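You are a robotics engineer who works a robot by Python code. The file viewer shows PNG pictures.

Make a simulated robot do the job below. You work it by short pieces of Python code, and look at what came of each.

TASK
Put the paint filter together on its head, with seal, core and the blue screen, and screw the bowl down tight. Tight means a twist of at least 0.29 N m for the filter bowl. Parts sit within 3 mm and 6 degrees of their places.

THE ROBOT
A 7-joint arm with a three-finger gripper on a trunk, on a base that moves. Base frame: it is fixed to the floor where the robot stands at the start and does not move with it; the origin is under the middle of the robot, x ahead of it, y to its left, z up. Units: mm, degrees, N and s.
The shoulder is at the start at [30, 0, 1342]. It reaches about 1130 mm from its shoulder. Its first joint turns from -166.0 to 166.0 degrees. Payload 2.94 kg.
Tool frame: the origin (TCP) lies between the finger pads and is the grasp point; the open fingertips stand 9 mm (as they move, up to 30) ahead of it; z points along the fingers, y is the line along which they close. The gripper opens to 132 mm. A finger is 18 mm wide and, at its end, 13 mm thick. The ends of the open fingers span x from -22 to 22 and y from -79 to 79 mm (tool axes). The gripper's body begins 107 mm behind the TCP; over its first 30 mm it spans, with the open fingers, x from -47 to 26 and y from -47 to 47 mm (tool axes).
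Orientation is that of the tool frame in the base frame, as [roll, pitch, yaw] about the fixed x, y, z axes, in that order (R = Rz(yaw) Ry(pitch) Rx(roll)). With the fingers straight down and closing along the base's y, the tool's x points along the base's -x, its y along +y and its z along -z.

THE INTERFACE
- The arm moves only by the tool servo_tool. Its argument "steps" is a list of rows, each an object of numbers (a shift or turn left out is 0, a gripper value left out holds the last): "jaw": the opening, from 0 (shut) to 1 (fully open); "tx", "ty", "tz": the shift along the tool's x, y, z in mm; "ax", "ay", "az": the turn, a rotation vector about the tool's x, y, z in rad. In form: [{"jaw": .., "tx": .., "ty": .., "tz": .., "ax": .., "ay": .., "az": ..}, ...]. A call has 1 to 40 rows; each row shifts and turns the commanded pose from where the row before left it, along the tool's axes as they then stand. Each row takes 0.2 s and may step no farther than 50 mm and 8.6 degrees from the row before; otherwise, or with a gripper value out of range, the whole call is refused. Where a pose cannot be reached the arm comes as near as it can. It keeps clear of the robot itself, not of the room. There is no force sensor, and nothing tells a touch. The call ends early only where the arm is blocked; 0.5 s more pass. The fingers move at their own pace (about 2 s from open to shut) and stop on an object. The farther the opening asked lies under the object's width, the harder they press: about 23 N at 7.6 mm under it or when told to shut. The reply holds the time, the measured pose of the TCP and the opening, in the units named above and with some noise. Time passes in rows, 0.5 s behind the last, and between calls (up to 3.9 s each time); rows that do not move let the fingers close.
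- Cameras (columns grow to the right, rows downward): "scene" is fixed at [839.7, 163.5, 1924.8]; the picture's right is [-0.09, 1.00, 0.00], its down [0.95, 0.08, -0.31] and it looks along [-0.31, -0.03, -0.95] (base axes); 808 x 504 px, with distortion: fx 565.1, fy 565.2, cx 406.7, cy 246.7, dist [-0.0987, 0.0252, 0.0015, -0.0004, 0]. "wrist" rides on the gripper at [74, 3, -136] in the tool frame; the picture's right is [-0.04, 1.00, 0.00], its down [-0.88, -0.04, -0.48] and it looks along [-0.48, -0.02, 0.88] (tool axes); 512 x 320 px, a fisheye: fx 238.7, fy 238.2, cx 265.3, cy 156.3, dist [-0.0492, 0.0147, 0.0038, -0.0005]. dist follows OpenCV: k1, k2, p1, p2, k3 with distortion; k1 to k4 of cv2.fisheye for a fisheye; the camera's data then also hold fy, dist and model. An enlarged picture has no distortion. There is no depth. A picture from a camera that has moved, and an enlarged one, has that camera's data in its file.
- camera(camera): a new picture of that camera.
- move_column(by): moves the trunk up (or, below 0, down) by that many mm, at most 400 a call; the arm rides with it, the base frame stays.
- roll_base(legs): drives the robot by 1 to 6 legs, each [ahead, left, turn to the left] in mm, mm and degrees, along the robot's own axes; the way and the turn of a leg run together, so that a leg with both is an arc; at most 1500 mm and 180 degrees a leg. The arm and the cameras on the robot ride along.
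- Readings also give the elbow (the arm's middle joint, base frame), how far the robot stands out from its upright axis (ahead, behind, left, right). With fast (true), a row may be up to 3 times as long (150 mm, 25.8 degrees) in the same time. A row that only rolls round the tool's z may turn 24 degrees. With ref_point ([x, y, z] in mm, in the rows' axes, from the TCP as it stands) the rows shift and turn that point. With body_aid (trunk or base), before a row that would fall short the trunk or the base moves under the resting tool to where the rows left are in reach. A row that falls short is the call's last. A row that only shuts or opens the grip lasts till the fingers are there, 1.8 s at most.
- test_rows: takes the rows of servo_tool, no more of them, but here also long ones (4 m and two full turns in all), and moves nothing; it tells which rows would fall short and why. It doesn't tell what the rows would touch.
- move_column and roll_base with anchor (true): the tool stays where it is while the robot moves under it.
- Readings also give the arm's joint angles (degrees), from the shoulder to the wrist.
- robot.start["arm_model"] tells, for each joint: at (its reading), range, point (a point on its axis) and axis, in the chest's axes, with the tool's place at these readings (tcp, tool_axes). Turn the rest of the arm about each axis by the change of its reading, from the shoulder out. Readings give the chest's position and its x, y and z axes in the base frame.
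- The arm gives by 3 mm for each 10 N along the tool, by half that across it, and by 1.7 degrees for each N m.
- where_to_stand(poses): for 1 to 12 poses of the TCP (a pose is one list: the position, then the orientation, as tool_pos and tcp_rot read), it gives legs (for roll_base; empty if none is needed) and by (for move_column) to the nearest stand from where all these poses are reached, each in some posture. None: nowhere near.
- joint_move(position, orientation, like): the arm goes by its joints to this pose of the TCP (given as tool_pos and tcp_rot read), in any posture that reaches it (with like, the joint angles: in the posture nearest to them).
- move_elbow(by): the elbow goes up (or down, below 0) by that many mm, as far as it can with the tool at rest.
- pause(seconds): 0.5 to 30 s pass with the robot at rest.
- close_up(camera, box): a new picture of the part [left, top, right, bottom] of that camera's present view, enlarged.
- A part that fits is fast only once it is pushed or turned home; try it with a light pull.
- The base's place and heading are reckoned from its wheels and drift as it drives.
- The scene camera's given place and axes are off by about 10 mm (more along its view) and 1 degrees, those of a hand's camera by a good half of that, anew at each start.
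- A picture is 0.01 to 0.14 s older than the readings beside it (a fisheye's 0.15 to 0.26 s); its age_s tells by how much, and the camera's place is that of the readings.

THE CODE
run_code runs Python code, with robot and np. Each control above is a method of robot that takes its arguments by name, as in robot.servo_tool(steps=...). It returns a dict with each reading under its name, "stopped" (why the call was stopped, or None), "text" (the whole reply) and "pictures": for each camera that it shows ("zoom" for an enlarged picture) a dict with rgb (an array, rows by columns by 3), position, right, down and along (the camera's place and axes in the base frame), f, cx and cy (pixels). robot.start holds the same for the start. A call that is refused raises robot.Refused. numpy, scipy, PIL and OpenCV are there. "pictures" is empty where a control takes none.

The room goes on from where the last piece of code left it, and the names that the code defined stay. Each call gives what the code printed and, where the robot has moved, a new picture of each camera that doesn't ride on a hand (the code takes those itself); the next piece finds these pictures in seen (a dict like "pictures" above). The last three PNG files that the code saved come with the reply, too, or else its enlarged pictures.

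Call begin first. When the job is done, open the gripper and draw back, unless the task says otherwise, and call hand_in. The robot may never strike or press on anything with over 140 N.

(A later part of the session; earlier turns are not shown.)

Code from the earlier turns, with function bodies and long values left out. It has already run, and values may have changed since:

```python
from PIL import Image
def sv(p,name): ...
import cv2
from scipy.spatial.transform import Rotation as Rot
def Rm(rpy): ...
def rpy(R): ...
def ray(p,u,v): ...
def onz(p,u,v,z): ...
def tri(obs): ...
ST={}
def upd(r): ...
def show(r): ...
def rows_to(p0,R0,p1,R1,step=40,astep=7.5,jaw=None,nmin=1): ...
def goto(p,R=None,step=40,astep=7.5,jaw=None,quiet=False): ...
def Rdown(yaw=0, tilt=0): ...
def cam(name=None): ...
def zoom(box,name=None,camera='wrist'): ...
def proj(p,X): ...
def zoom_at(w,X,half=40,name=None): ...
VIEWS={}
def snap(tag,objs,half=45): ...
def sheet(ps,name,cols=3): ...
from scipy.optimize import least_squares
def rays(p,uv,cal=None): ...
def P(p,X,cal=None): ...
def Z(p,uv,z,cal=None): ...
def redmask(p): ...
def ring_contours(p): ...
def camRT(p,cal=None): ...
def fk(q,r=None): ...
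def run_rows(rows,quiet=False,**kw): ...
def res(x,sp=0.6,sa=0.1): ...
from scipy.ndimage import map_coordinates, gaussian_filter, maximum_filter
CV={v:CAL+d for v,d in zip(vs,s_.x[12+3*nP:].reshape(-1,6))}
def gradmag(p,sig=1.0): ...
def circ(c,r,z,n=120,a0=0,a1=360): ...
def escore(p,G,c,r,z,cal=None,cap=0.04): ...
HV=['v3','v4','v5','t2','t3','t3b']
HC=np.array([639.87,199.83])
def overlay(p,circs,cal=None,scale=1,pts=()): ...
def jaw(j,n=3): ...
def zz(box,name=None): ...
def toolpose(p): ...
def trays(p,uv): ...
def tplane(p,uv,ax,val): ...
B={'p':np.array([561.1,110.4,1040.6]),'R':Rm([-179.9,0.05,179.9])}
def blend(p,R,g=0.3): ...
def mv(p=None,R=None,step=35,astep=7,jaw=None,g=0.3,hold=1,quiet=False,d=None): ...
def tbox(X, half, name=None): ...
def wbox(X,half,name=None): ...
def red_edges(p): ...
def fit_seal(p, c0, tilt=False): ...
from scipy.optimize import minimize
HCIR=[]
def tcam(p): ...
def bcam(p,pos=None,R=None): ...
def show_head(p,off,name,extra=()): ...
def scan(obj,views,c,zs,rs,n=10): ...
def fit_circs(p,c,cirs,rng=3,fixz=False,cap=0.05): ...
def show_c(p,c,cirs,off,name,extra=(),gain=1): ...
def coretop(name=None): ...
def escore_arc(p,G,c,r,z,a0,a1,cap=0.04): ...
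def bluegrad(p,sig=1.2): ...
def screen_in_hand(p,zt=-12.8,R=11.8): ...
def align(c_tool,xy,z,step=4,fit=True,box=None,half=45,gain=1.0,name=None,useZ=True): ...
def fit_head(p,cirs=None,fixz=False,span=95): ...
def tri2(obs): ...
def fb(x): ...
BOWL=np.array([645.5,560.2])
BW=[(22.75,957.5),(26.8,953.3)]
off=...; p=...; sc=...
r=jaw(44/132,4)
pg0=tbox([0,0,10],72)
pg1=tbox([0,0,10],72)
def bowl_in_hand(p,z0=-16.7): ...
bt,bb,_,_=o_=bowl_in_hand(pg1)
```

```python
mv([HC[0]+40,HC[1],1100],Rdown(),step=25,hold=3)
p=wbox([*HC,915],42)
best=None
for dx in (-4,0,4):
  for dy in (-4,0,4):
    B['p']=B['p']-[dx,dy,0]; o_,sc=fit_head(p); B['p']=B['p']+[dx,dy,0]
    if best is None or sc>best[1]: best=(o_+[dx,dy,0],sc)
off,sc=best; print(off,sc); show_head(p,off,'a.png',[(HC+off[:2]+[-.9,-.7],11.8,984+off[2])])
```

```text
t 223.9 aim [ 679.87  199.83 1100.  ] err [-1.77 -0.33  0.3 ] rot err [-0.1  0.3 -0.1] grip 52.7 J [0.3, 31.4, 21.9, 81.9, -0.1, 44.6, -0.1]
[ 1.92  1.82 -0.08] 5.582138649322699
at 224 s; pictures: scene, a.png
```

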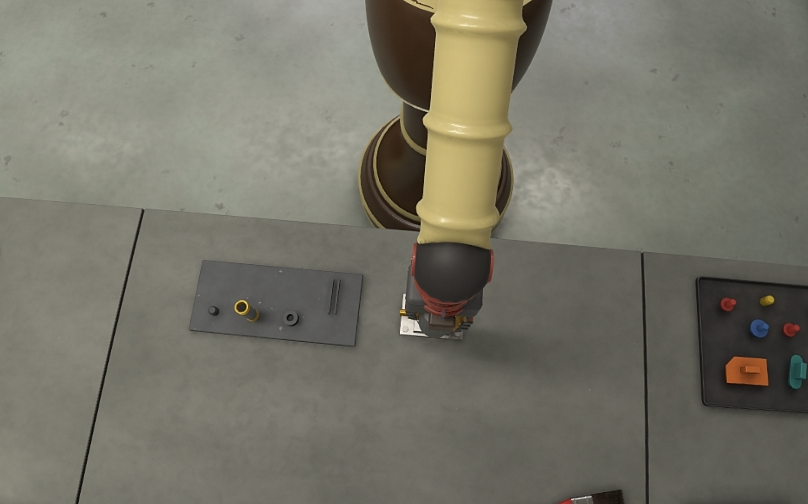

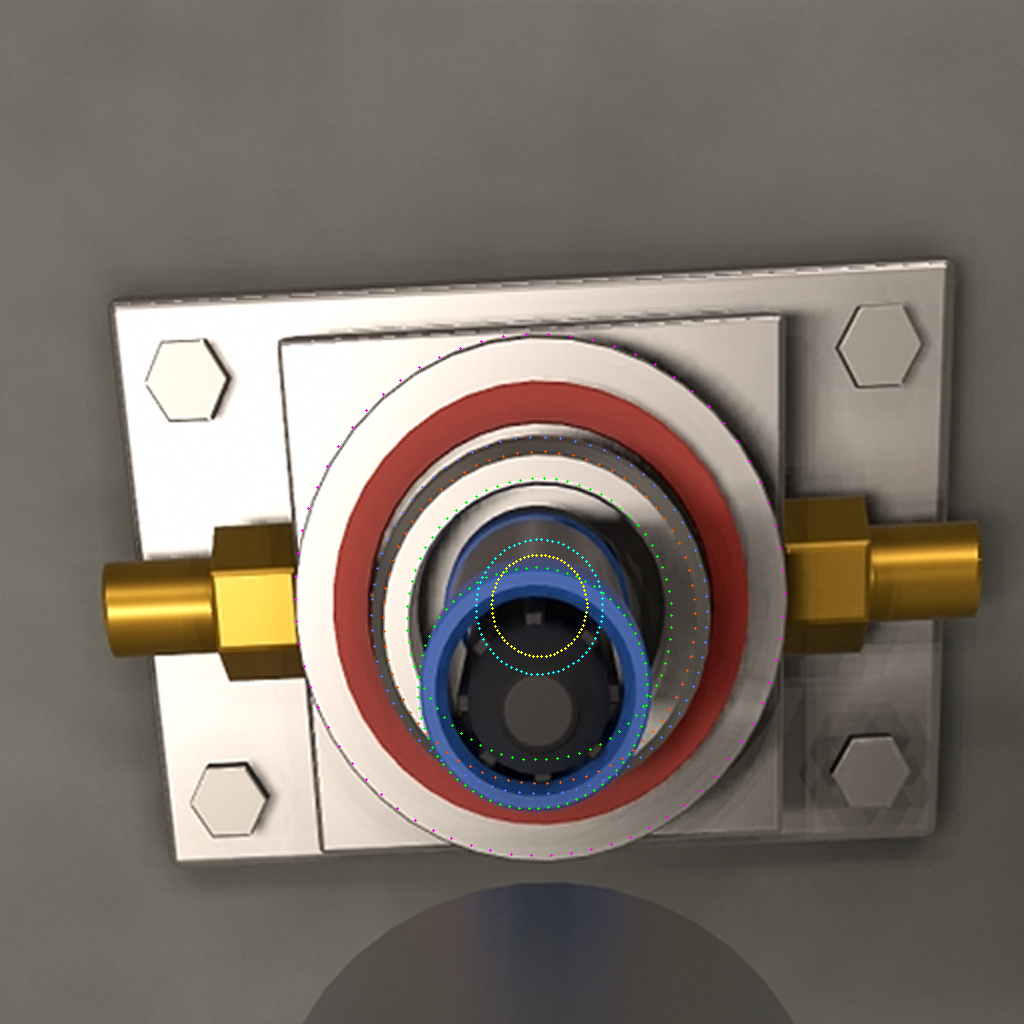

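```python
B['p']=B['p']-off-[0.3,0,0]
def rblend(g=0.4):
    rv=Rot.from_matrix(B['R'].T@ST['R']).as_rotvec(); B['R']=B['R']@Rot.from_rotvec(g*rv).as_matrix()
bb=np.array([0.85,0.55,77.5])
def bowl_to(yaw,z,step=4,astep=7,xy=None,hold=2,jaw=None):
    R=Rdown(yaw); t=np.r_[HC if xy is None else xy,0]-R@bb
    mv([t[0],t[1],z],R,step=step,astep=astep,hold=hold,g=0,quiet=True,jaw=jaw)
    print('yaw',yaw,'z',z,'read',ST['p']-B['p'],'roterr',np.degrees(Rot.from_matrix(ST['R']@R.T).as_rotvec()),'grip',ST['r']['grip_width'],'J',ST['r']['joint angles'])
rblend()
bowl_to(75,1100,step=10); rblend()
bowl_to(150,1100); rblend()
bowl_to(150,1085,hold=3); rblend()
p=wbox([*HC,905],42); off,sc=fit_head(p); print(off,sc,fit_head(p,fixz=True)); show_head(p,off,'a.png')
```

```text
yaw 75 z 1100 read [1.18 1.49 0.7 ] roterr [-0.12 -0.07  0.  ] grip 52.7 J [0.0, 26.9, 24.7, 87.6, -0.3, 40.3, -74.6]
yaw 150 z 1100 read [2.19 1.87 0.6 ] roterr [ 0.07 -0.27  0.  ] grip 52.7 J [0.1, 26.5, 25.3, 87.5, 0.1, 40.2, -150.1]
yaw 150 z 1085 read [1.69 1.07 1.  ] roterr [ 0.07 -0.27 -0.1 ] grip 52.7 J [0.1, 27.5, 25.9, 87.2, 0.1, 38.8, -150.1]
[-1.01 -0.52 -2.75] 5.001379615092299 (array([-0.54, -0.6 ,  0.  ]), np.float64(4.901396008887304))
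at 231 s; pictures: scene, a.png
```

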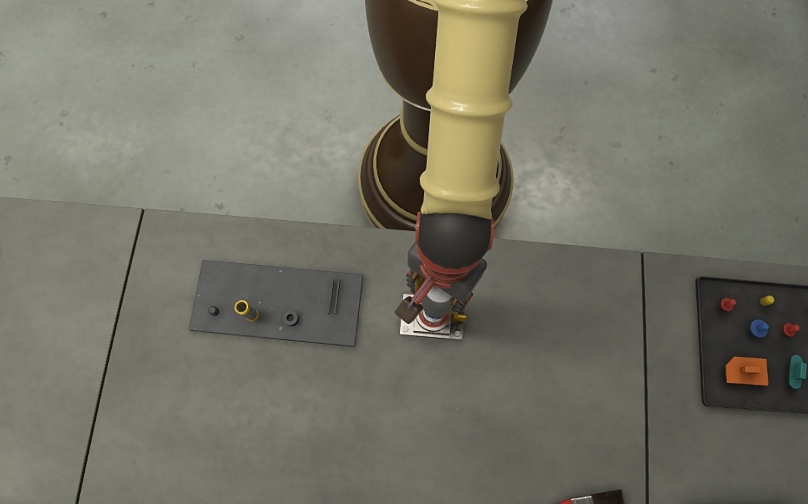

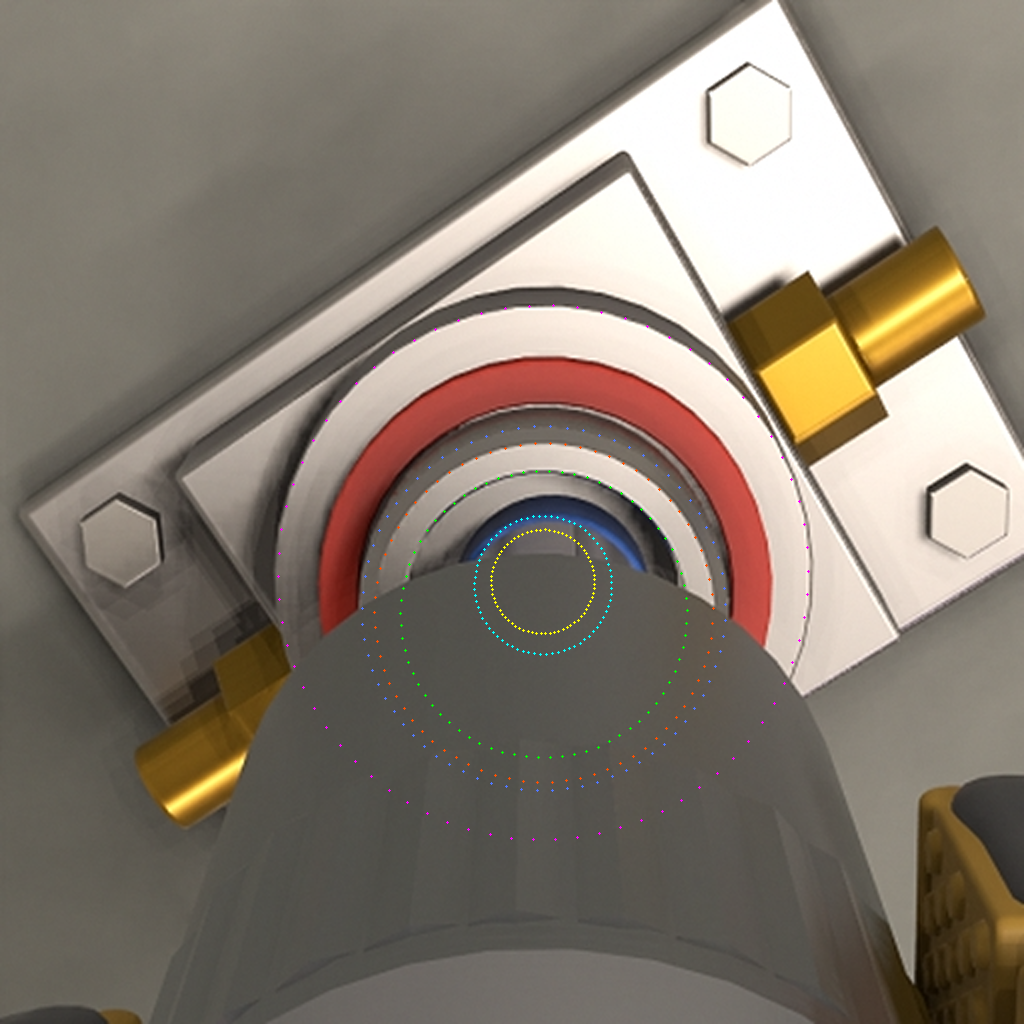

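```python
B['p']=B['p']-np.array([-0.6,-0.6,-0.7])
def hfit(name=None,half=45,fixz=False):
    p=wbox([*HC,905],half); off,sc=fit_head(p,fixz=fixz)
    if name: show_head(p,off,name)
    return p,off,sc
bowl_to(150,1040,step=5); rblend()
p,off,sc=hfit(fixz=True); print(off,sc,fit_head(p)); B['p']=B['p']-0.8*off
bowl_to(150,1006,step=4,hold=3); rblend()
p,off,sc=hfit('a.png',fixz=True); print(off,sc,fit_head(p))
pg=tbox([0,0,10],72); print(bowl_in_hand(pg))
```

```text
yaw 150 z 1040 read [ 2.39  0.77 -0.8 ] roterr [ 0.07 -0.27 -0.1 ] grip 52.7 J [0.2, 31.1, 27.6, 85.8, 0.2, 34.8, -150.1]
[-0.58  0.18  0.  ] 3.32104638189227 (array([-0.86,  0.16, -1.3 ]), np.float64(3.337976884582887))
yaw 150 z 1006 read [ 0.99  1.17 -0.4 ] roterr [-0.02  0.36 -0.1 ] grip 52.7 J [0.0, 34.4, 28.6, 84.1, 0.0, 32.9, -149.8]
[ 1.19 -0.51  0.  ] 2.777686800775042 (array([ 1.42, -0.54,  1.21]), np.float64(2.820210580478177))
(array([  1.36,   0.44, -18.2 ]), array([ 0.87,  0.82, 76.8 ]), np.float64(1.7847414851596581), np.float64(0.740484456577913))
at 236 s; pictures: scene, a.png
```

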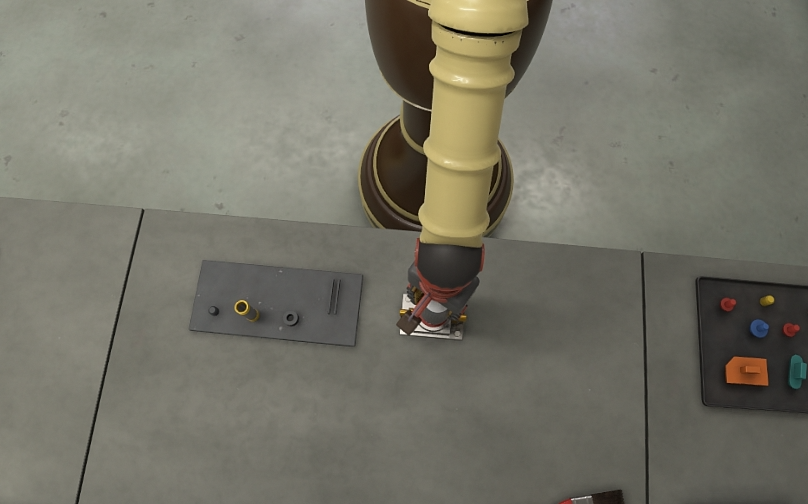

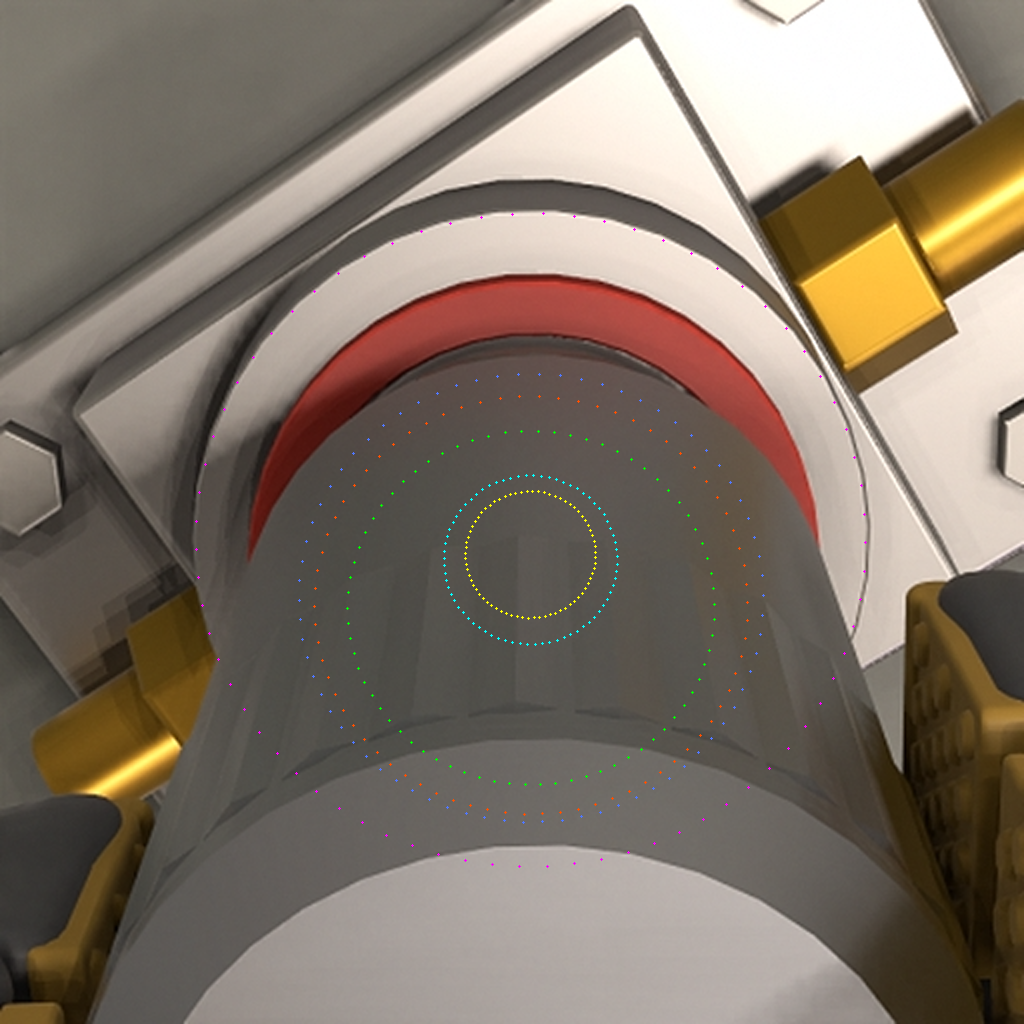

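```python
def seg_pts(a,b,n=30):
    t=np.linspace(0.06,0.94,n)[:,None]; a=np.array(a,float);b=np.array(b,float)
    return a+(b-a)*t,np.tile((b-a)/np.linalg.norm(b-a),(n,1))
def rect(hx,hy,z,ang,n=30):
    Rz=Rot.from_euler('z',ang,degrees=True).as_matrix()
    cs=[np.r_[HC,0]+Rz@np.array([sx*hx,sy*hy,z]) for sx,sy in ((-1,-1),(-1,1),(1,1),(1,-1))]
    return [seg_pts(cs[i],cs[(i+1)%4],n) for i in range(4)]
def hexa(c,r,z,ang):
    cs=[[c[0]+r*np.cos(np.radians(ang+60*i)),c[1]+r*np.sin(np.radians(ang+60*i)),z] for i in range(6)]
    return [seg_pts(cs[i],cs[(i+1)%6],4) for i in range(6)]
def cpts(r,z,n=120):
    X=circ(HC,r,z,n); a=np.radians(np.linspace(0,360,n,endpoint=False)); return [(X,np.c_[-np.sin(a),np.cos(a),0*a])]
def cat(L): return np.concatenate([l[0] for l in L]),np.concatenate([l[1] for l in L])
def pscore(q,G,X,T,cal=None,cap=0.06):
    uv=P(q,X,cal); t=P(q,X+T*0.5,cal)-uv; n=np.c_[t[:,1],-t[:,0]]; n/=np.linalg.norm(n,axis=1,keepdims=True)
    gx=map_coordinates(G[0],[uv[:,1],uv[:,0]],order=1); gy=map_coordinates(G[1],[uv[:,1],uv[:,0]],order=1)
    return np.tanh(np.abs(gx*n[:,0]+gy*n[:,1])/cap)
G15={v:gradmag(VIEWS[v]['head'],1.5) for v in HV}
def nm(f,x0,st):
    x0=np.array(x0,float); return minimize(f,x0,method='Nelder-Mead',options=dict(initial_simplex=np.vstack([x0,x0+np.diag(st)]),xatol=0.01,fatol=1e-5,maxiter=2000))
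def mvs(L): 
    X,T=cat(L); return -np.mean([pscore(VIEWS[v]['head'],G15[v],X,T,CV[v]).mean() for v in HV])
s1=nm(lambda x:mvs(rect(x[0],x[0],x[1],x[2])),[33,888.6,-0.7],[.3,.5,.2]); print(s1.x,s1.fun)
def bolts(x):
    Rz=Rot.from_euler('z',s1.x[2],degrees=True).as_matrix()[:2,:2]
    return sum([hexa(HC+Rz@np.array([sx*x[0],sy*x[1]]),x[2],x[3],30+s1.x[2]) for sx in (-1,1) for sy in (-1,1)],[])
s2=min((nm(lambda x:mvs(bolts(x)),[28.8,48.5,r_,870.4],[.3,.3,.3,.5]) for r_ in (5.5,6,6.5)),key=lambda s:s.fun); print(s2.x,s2.fun)
MX,MT=cat(rect(s1.x[0],s1.x[0],s1.x[1],s1.x[2])+bolts(s2.x)+cpts(*HCIR[1],200)+cpts(32.5,s1.x[1],60))
def visible(q,X):
    # hide points behind the bowl/flange (a cylinder round the head's axis) and behind the fingers
    o=camRT(q)[0]; ok=np.ones(len(X),bool)
    for zlo,zhi,r in ((889.5,903.5,32.0),(906,1012,28)):
        for z in np.linspace(zlo,zhi,12):
            t=(z-X[:,2])/(o[2]-X[:,2]); Y=X+(o-X)*t[:,None]
            ok&=~((t>0)&(np.linalg.norm(Y[:,:2]-HC,axis=1)<r))
    uv=P(q,X); ok&=(uv>4).all(1)&(uv<507).all(1)
    return ok
def locate(p,x0=(0,0,0,0),name=None):
    q=bcam(p); ok=visible(q,MX); X=MX[ok]-np.r_[HC,0]; T=MT[ok]
    def mod(x):
        Rz=Rot.from_euler('z',x[3],degrees=True).as_matrix(); return X@Rz.T+np.r_[HC,0]+x[:3],T@Rz.T
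    G=gradmag(p,3.0); f=lambda x:-pscore(q,G,*mod(x),cap=0.04).mean()
    cs=sorted([np.array(x0)+[a,b,c,d] for a in (-2,-1,0,1,2) for b in (-2,-1,0,1,2) for c in (-4,-2,0,2) for d in (-1.5,0,1.5)],key=f)[:5]
    G=gradmag(p,1.5); f=lambda x:-pscore(q,G,*mod(x)).mean()
    s=min((nm(f,c,[.4,.4,.8,.4]) for c in cs),key=lambda s:s.fun)
    if name:
        im=cv2.resize(p['rgb'],None,fx=2,fy=2,interpolation=cv2.INTER_CUBIC)
        for u in P(q,mod(s.x)[0]): cv2.circle(im,(int(u[0]*2+1),int(u[1]*2+1)),1,(0,255,0),-1)
        Image.fromarray(im).save(name)
    return s.x,-s.fun
p=wbox([*HC,900],58); print(locate(p,name='a.png'))
```

```text
[ 33.76 888.11  -0.31] -0.6464592288191638
[ 28.68  48.71   5.65 870.33] -0.5837489093165699
(array([ 1.31, -0.55, -0.14, -0.11]), np.float64(0.8346853078478093))
at 236 s; pictures: a.png
```

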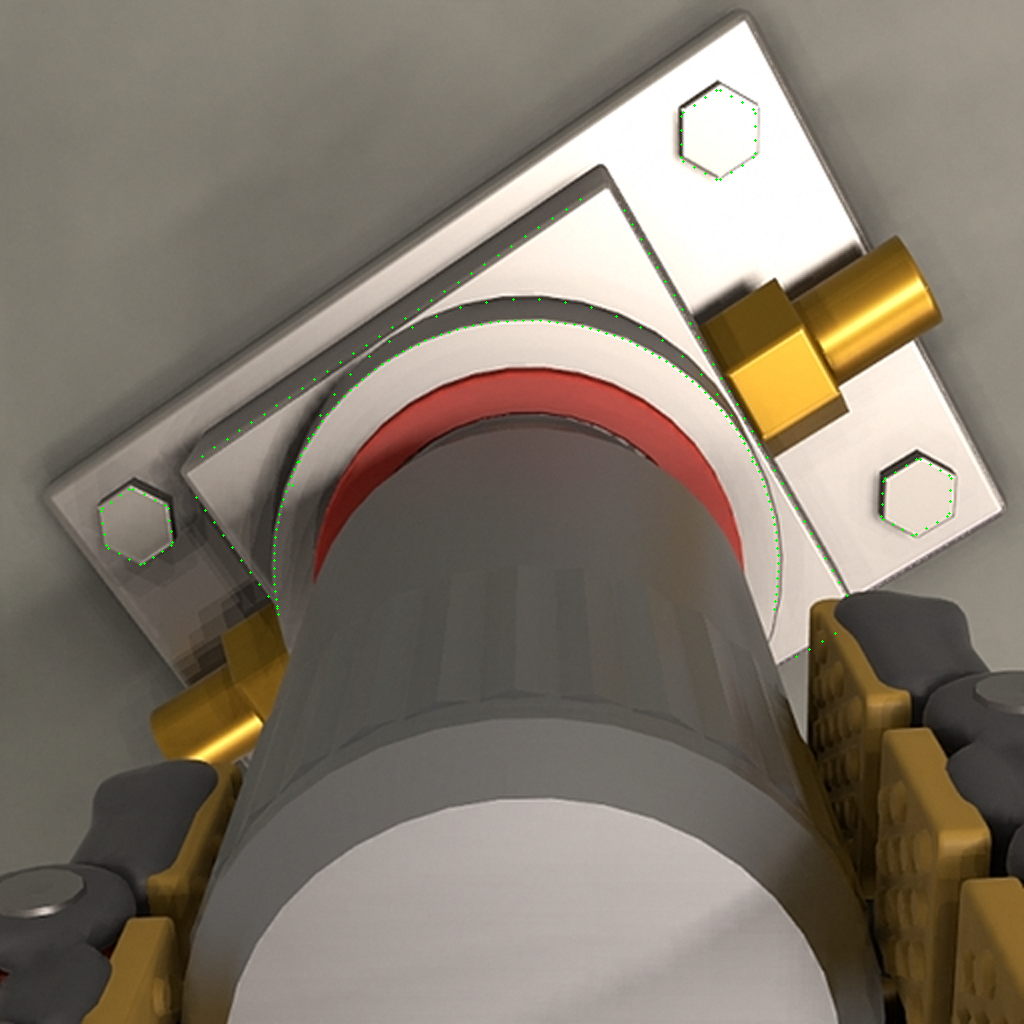

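```python
B['p']=B['p']-np.array([1.25,-0.55,0])
def loc(name=None,x0=(0,0,0,0)):
    p=wbox([*HC,900],58); x,sc=locate(p,x0,name); print('   head off',x,'score %.2f'%sc,'=> TCP z %.1f'%(B['p'][2]-x[2])); return p,x
bowl_to(150,1001,step=2,hold=3); p,x=loc(); B['p'][:2]-=0.8*x[:2]
for z in (997,994,991):
    bowl_to(150,z,step=1,hold=2); p,x=loc('a.png')
    if x[2]<-1.8: break
    B['p'][:2]-=0.5*x[:2]
pg=tbox([0,0,10],72); print(bowl_in_hand(pg))
```

```text
yaw 150 z 1001 read [ 2.79  2.27 -0.2 ] roterr [-0.15 -0.26 -0.1 ] grip 52.7 J [0.1, 34.8, 28.8, 83.9, 0.0, 32.1, -149.9]
   head off [-1.97  0.03  0.16 -0.15] score 0.82 => TCP z 1000.8
yaw 150 z 997 read [ 0.69  1.57 -0.4 ] roterr [-0.06 -0.31 -0.1 ] grip 52.8 J [0.2, 34.8, 29.1, 84.1, 0.1, 31.4, -150.0]
   head off [-0.62  0.41 -0.11 -0.16] score 0.82 => TCP z 997.1
yaw 150 z 994 read [0.69 1.67 2.5 ] roterr [-0.11 -0.4  -0.1 ] grip 52.8 J [0.1, 34.9, 29.1, 84.0, -0.1, 31.4, -149.8]
   head off [-0.85  0.56 -3.28 -0.16] score 0.82 => TCP z 997.3
(array([  1.74,   0.49, -17.35]), array([ 3.58,  0.11, 77.65]), np.float64(1.7776038844116995), np.float64(0.9379534023700585))
at 240 s; pictures: scene, a.png
```

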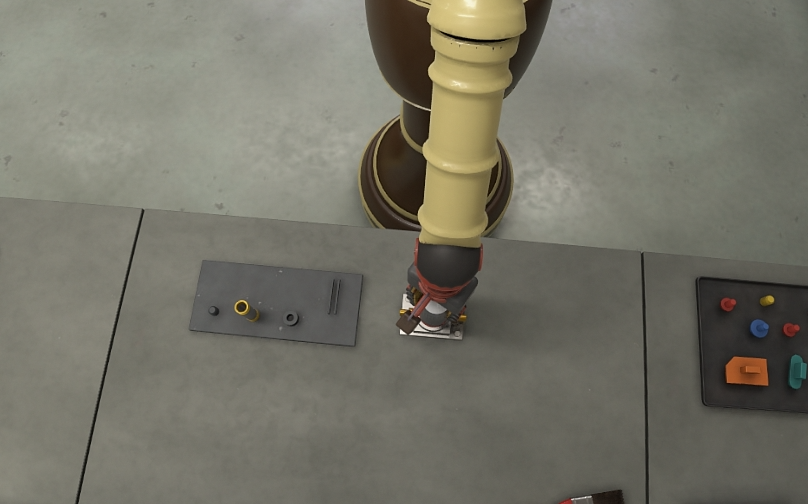

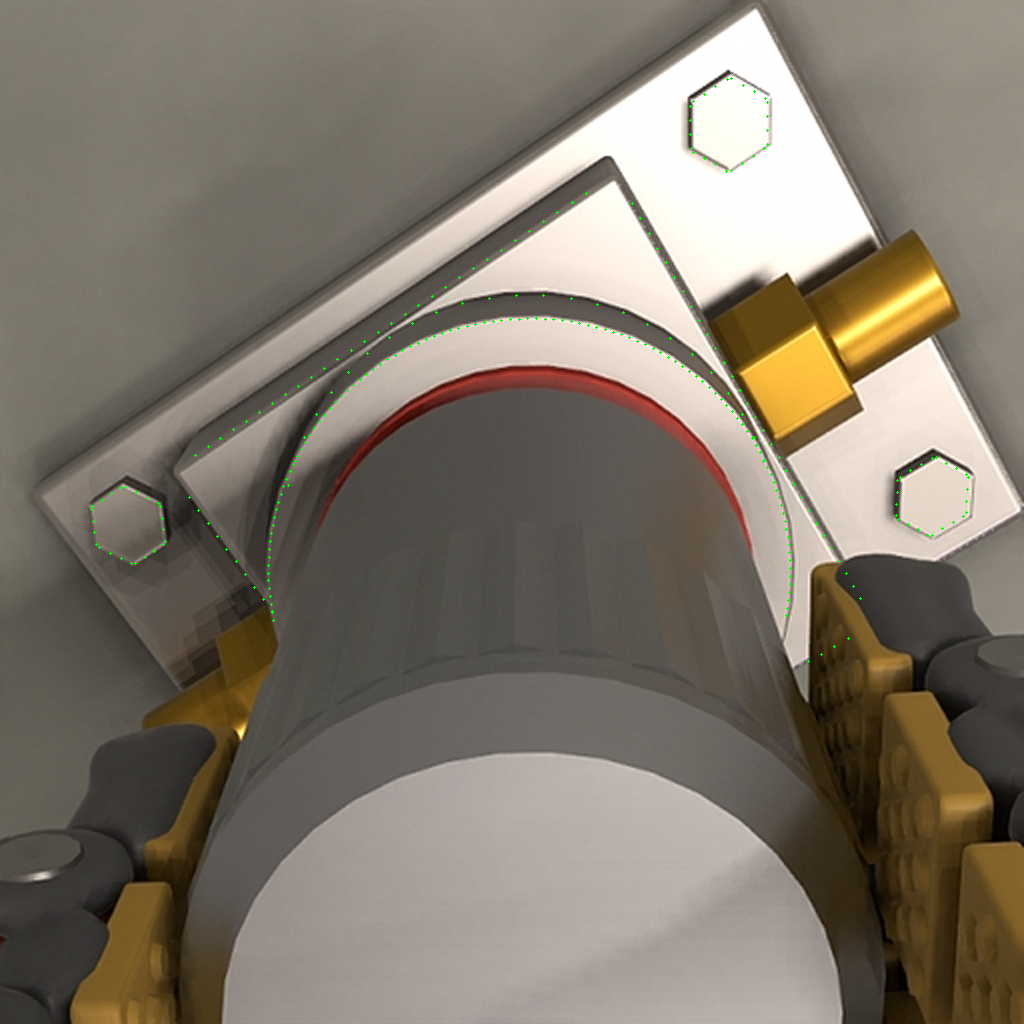

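```python
def bowl_rim(p,z=77.5):
    # mouth's near arc in tool axes, from where the red seal ends and the grey wall begins
    q=tcam(p); im=p['rgb'].astype(float); g=gaussian_filter((im[...,0]-im[...,1])/(im[...,0]+15),1.0)
    out=[]
    for a in np.arange(-50,51,5):
        rr=np.arange(22,32,0.05); X=np.c_[0.8+rr*np.cos(np.radians(a)),0.5+rr*np.sin(np.radians(a)),np.full(len(rr),z)]
        uv=P(q,X); v=map_coordinates(g,[uv[:,1],uv[:,0]],order=1)
        if v.max()<0.25: continue
        i=np.argmax(v>(v.max()+v[0])/2); out.append(X[i,:2])
    out=np.array(out)
    if len(out)<5: return None
    s=least_squares(lambda c:np.linalg.norm(out-c,axis=1)-26.7,[0,0],loss='soft_l1',f_scale=0.1); return s.x,np.std(s.fun),len(out)
p=tbox([15,0,77],35,'a.png'); print(bowl_rim(p))
print('head centre in tool axes',B['R'].T@(np.r_[HC,920.4]+x[:3]-B['p']))
zoom([400,280,470,345],'b.png','scene')
sheet([overlay(tcam(pp),[(bt,22.72,bt[2]),(bt,26.7,bt[2]+4.1),(bb,26.7,bb[2])],scale=1.5) for pp in (pg1,pg)],'c.png',2)
```

```text
(array([1.08, 0.77]), np.float64(0.043537816240305616), 21)
head centre in tool axes [-0.16  0.49 76.88]
at 240 s; pictures: a.png, b.png, c.png
```

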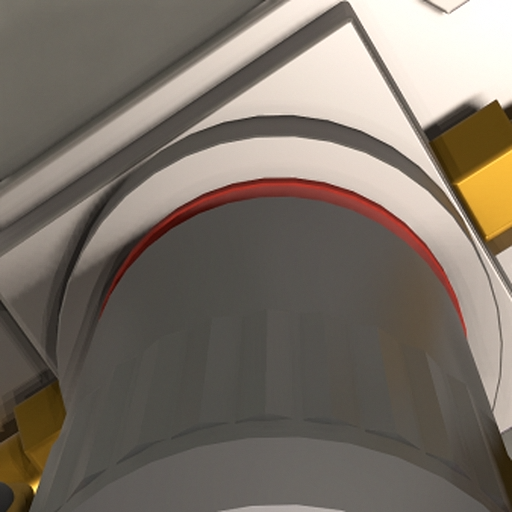

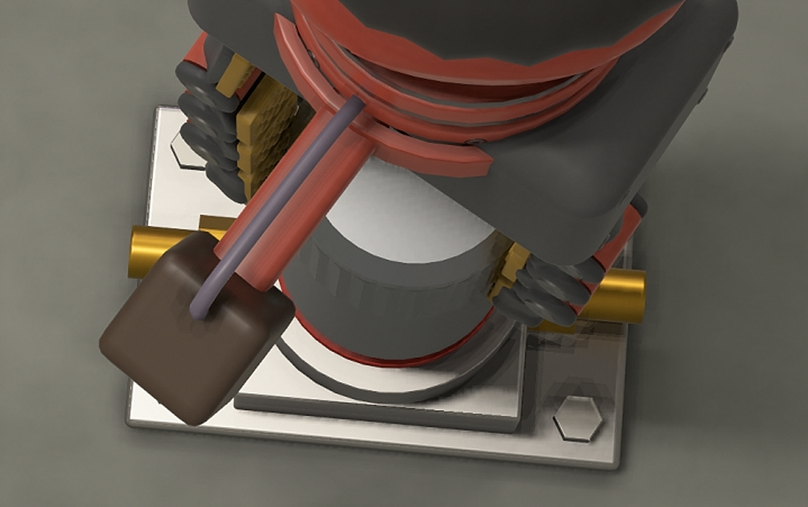

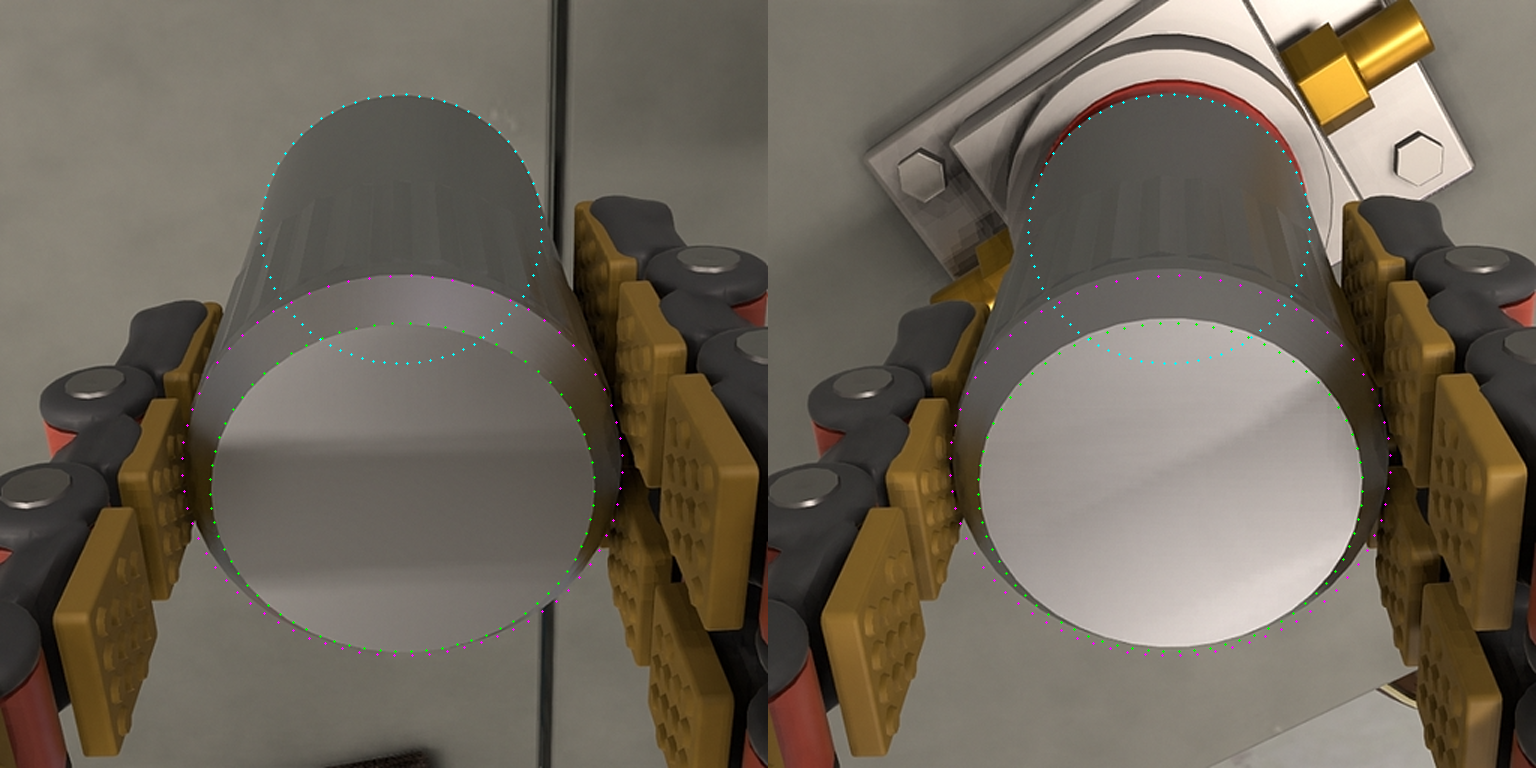

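```python
def rel(name=None,x0=(0,0,0,0)):
    # bowl mouth minus head axis, base axes; uses the read orientation
    Rk=B['R'].copy(); B['R']=ST['R'].copy()
    p=wbox([*HC,900],58); x,sc=locate(p,x0,name)
    p2=tbox([15,0,77],35); rim=bowl_rim(p2)
    m=bb.copy()
    if rim is not None and rim[1]<0.2: m[:2]=rim[0]
    d=B['p']+B['R']@m-np.r_[HC,0]-x[:3]; B['R']=Rk
    print('   mouth rel head',d,'rim',m[:2],'TCP z %.1f'%(B['p'][2]-x[2]),'cmd z %.1f'%B['p'][2],'yaw off %.2f'%x[3],'score %.2f'%sc,'rot',rpy(ST['R']))
    return d,x
mv(d=[0,0,6],step=2,g=0,hold=2,quiet=True); d,x=rel()
for i in range(4):
    if np.linalg.norm(d[:2])<0.3: break
    mv(d=[-0.7*d[0],-0.7*d[1],0],g=0,hold=2,quiet=True); d,x=rel()
print(bowl_in_hand(tbox([0,0,10],72))[0])
```

```text
mouth rel head [ -1.02  -0.14 923.12] rim [2.04 0.7 ] TCP z 1000.6 cmd z 1000.0 yaw off -0.23 score 0.83 rot [179.9  -0.2 -30.1]
   mouth rel head [  0.19  -0.4  923.14] rim [2.08 0.7 ] TCP z 1000.6 cmd z 1000.0 yaw off -0.15 score 0.82 rot [179.9  -0.2 -30.1]
   mouth rel head [  0.52  -0.3  922.4 ] rim [2.08 0.7 ] TCP z 999.9 cmd z 1000.0 yaw off -0.27 score 0.82 rot [179.9  -0.3 -30.1]
   mouth rel head [  0.56  -0.3  922.38] rim [2.08 0.7 ] TCP z 999.9 cmd z 1000.0 yaw off -0.28 score 0.82 rot [179.9  -0.3 -30.1]
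   mouth rel head [  0.58  -0.28 922.24] rim [2.07 0.7 ] TCP z 999.7 cmd z 1000.0 yaw off -0.29 score 0.82 rot [179.9  -0.3 -30.1]
[  0.56   0.45 -16.84]
at 245 s; pictures: scene, 390_zoom.png, 391_zoom.png, 392_zoom.png
```

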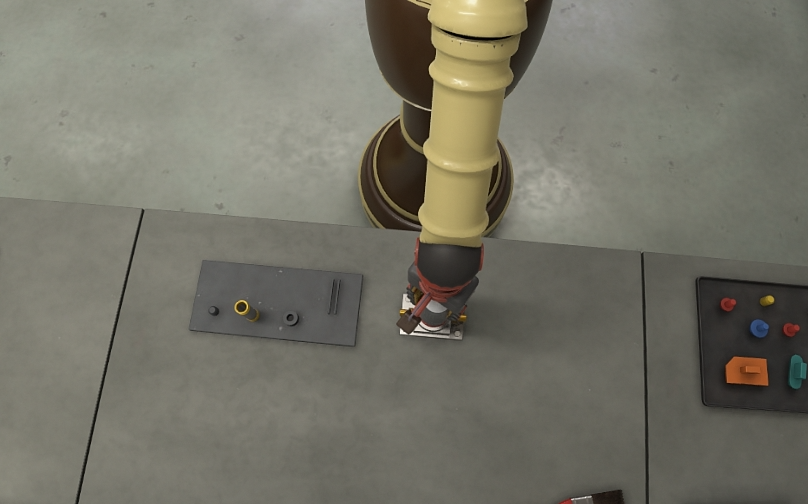

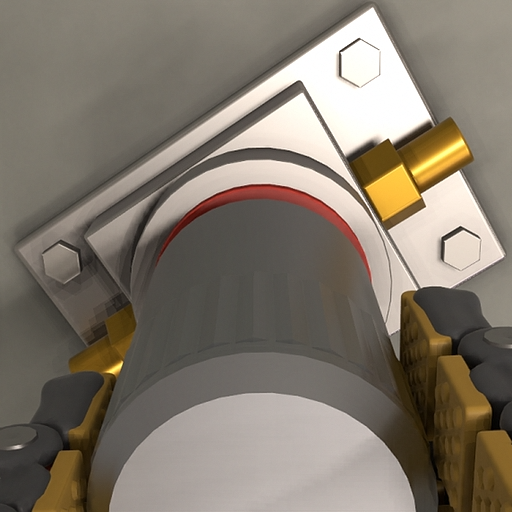

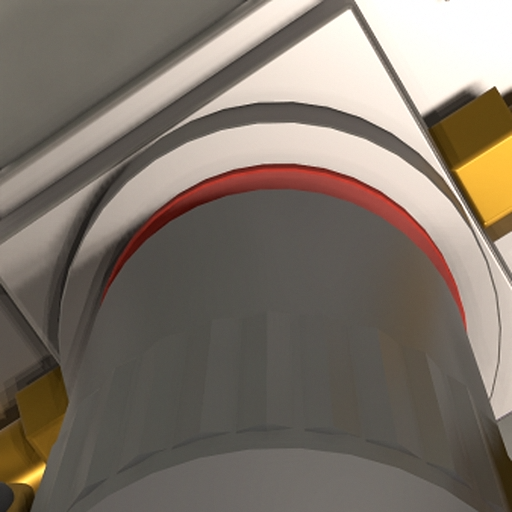

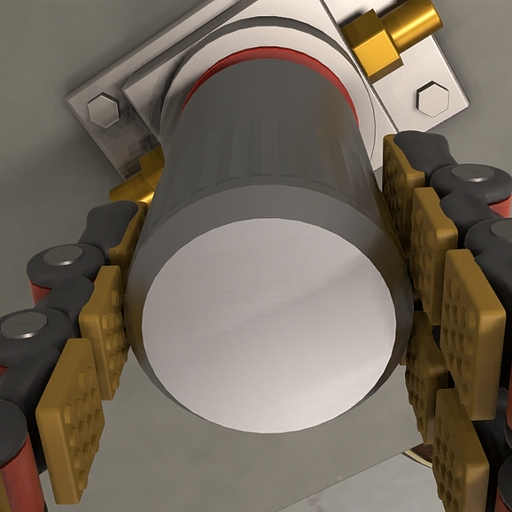

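```python
mv(d=[-0.5,0.35,0],g=0,hold=2,quiet=True); d,x=rel()
for i in range(3):
    mv(d=[0,0,-2],step=0.7,g=0,hold=2,quiet=True); d,x=rel('a.png')
    if x[2]<-1.8: break
print(bowl_in_hand(tbox([0,0,10],72))[0])
```

```text
mouth rel head [ -0.33   0.56 921.95] rim [2.07 0.68] TCP z 999.4 cmd z 1000.0 yaw off -0.22 score 0.82 rot [179.9  -0.3 -30.1]
   mouth rel head [  0.72  -0.34 920.66] rim [3.79 0.83] TCP z 998.1 cmd z 998.0 yaw off -0.20 score 0.82 rot [179.9  -0.3 -30.1]
   mouth rel head [  0.83  -0.43 920.89] rim [3.17 0.84] TCP z 998.4 cmd z 996.0 yaw off -0.11 score 0.82 rot [180.   -0.3 -30.1]
[ -0.69   0.32 -16.03]
at 248 s; pictures: scene, a.png
```

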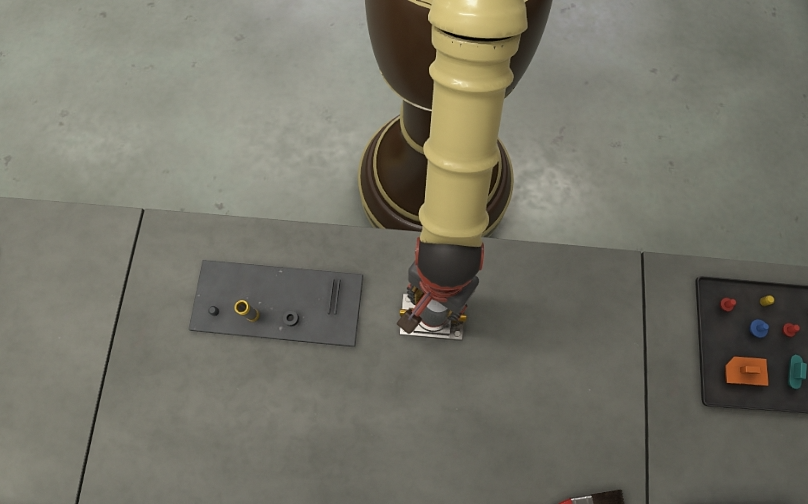

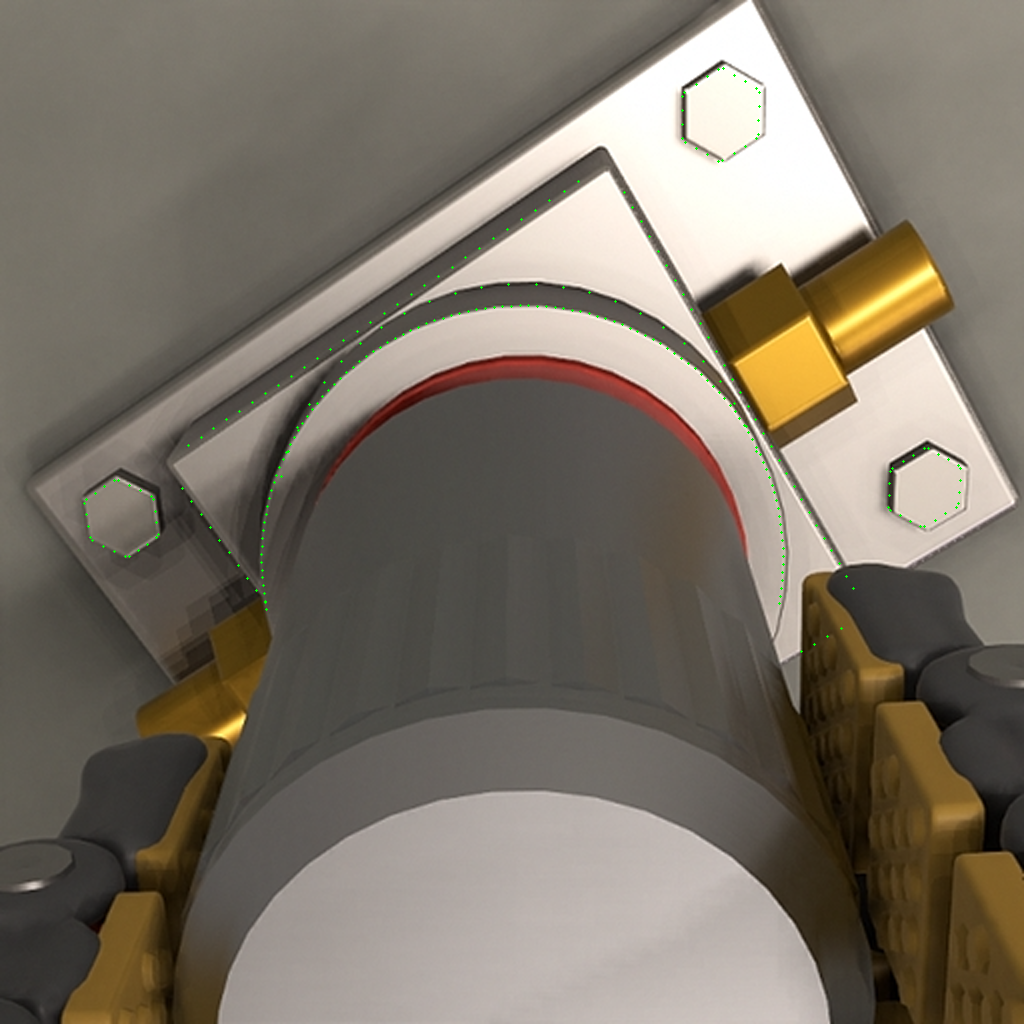

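```python
def bowl_top(p=None,z=-17.7):
    p=p or tbox([0,0,-15],62); q=tcam(p); G=gradmag(p,1.3)
    f=lambda x:-(escore(q,G,x[:2],22.72,z,cap=0.05)+escore_arc(q,G,x[:2],26.7,z+4.1,-80,80,0.05))
    c=min((np.array([a,b]) for a in np.arange(-3,3.1,.4) for b in np.arange(-1.5,1.6,.5)),key=f)
    return nm(f,c,[.3,.3]).x
print(bowl_top(pg0),bowl_top(pg1),bowl_top())
mv(d=B['R']@np.array([2.2,0,0])+[0,0,0.8],step=0.6,g=0,hold=2,quiet=True); d,x=rel('a.png'); print('top',bowl_top())
```

```text
[1.11 0.33] [1.11 0.35] [-0.09  0.45]
   mouth rel head [  1.07  -0.48 919.96] rim [2.03 0.88] TCP z 997.5 cmd z 996.8 yaw off -0.19 score 0.82 rot [-180.    -0.2  -30.1]
top [1.1  0.38]
at 249 s; pictures: scene, a.png
```

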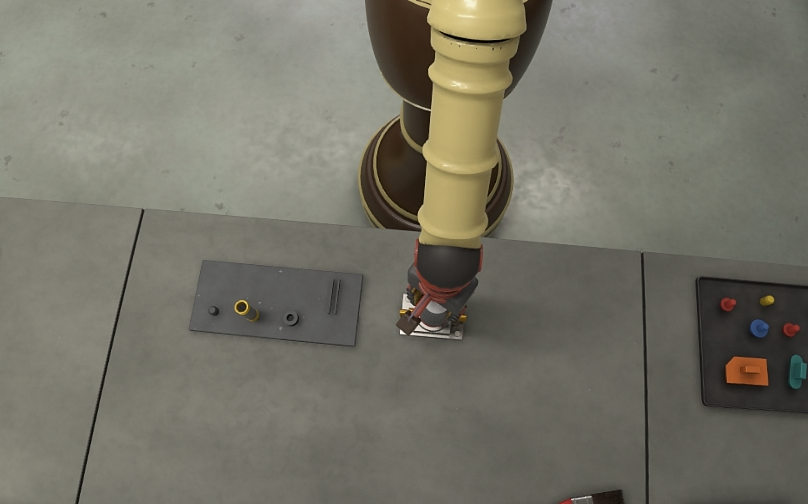

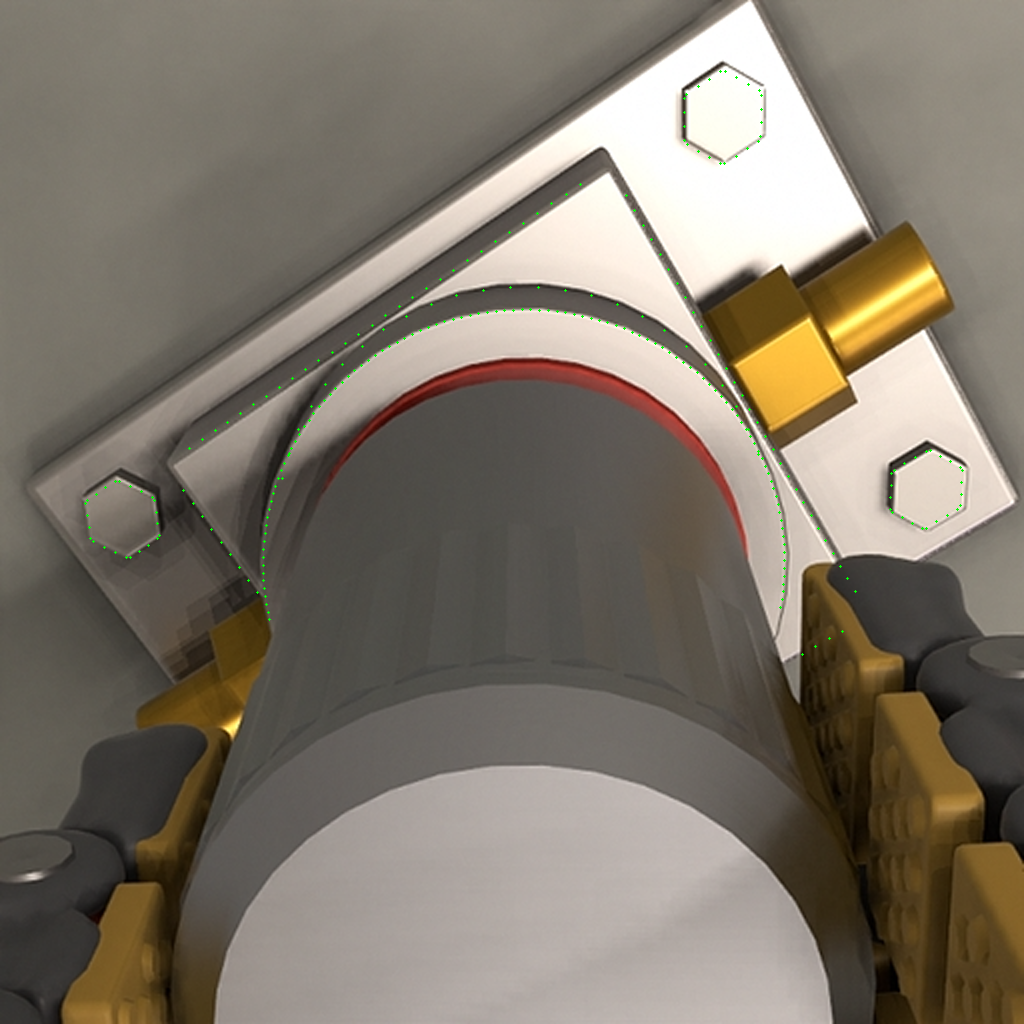

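```python
mv(d=B['R']@np.array([0.8,0,0])+[0,0,-1.2],step=0.6,g=0,hold=2,quiet=True); d,x=rel(); print('top',bowl_top())
rblend(0.5)
B['p'][:2]=HC-(B['R']@bb)[:2]
yaw=150; zc=B['p'][2]
for i in range(3):
    yaw-=30; bowl_to(yaw,zc,astep=5); d,x=rel('a.png',x0=(0,0,-1,0)); print('   top',bowl_top())
```

```text
mouth rel head [  1.14  -0.54 919.76] rim [1.42 0.86] TCP z 997.3 cmd z 995.6 yaw off -0.19 score 0.82 rot [180.   -0.1 -30.1]
top [1.64 0.44]
yaw 120 z 995.5999999999999 read [1.48 0.96 1.3 ] roterr [ 0.4   0.11 -0.  ] grip 52.8 J [0.3, 35.4, 29.0, 83.2, 0.6, 32.3, -120.6]
   mouth rel head [  0.03  -0.79 919.11] rim [1.58 0.75] TCP z 996.6 cmd z 995.6 yaw off -0.05 score 0.80 rot [-179.9    0.4  -60. ]
   top [1.39 0.46]
yaw 90 z 995.5999999999999 read [1.38 0.92 1.1 ] roterr [ 0.4 -0.   0. ] grip 52.8 J [0.3, 35.3, 29.1, 83.2, 0.7, 32.1, -90.8]
   mouth rel head [  0.07  -0.61 917.9 ] rim [1.64 0.71] TCP z 995.4 cmd z 995.6 yaw off -0.24 score 0.81 rot [180.    0.4 -90. ]
   top [1.35 0.56]
yaw 60 z 995.5999999999999 read [1.73 1.01 0.5 ] roterr [ 0.22 -0.01  0.  ] grip 52.8 J [0.3, 35.3, 29.2, 83.0, 0.6, 32.2, -60.7]
   mouth rel head [ -0.5   -0.84 919.38] rim [1.12 0.57] TCP z 996.9 cmd z 995.6 yaw off -0.31 score 0.81 rot [ 179.9    0.2 -120. ]
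   top [1.73 0.6 ]
at 255 s; pictures: scene, a.png
```

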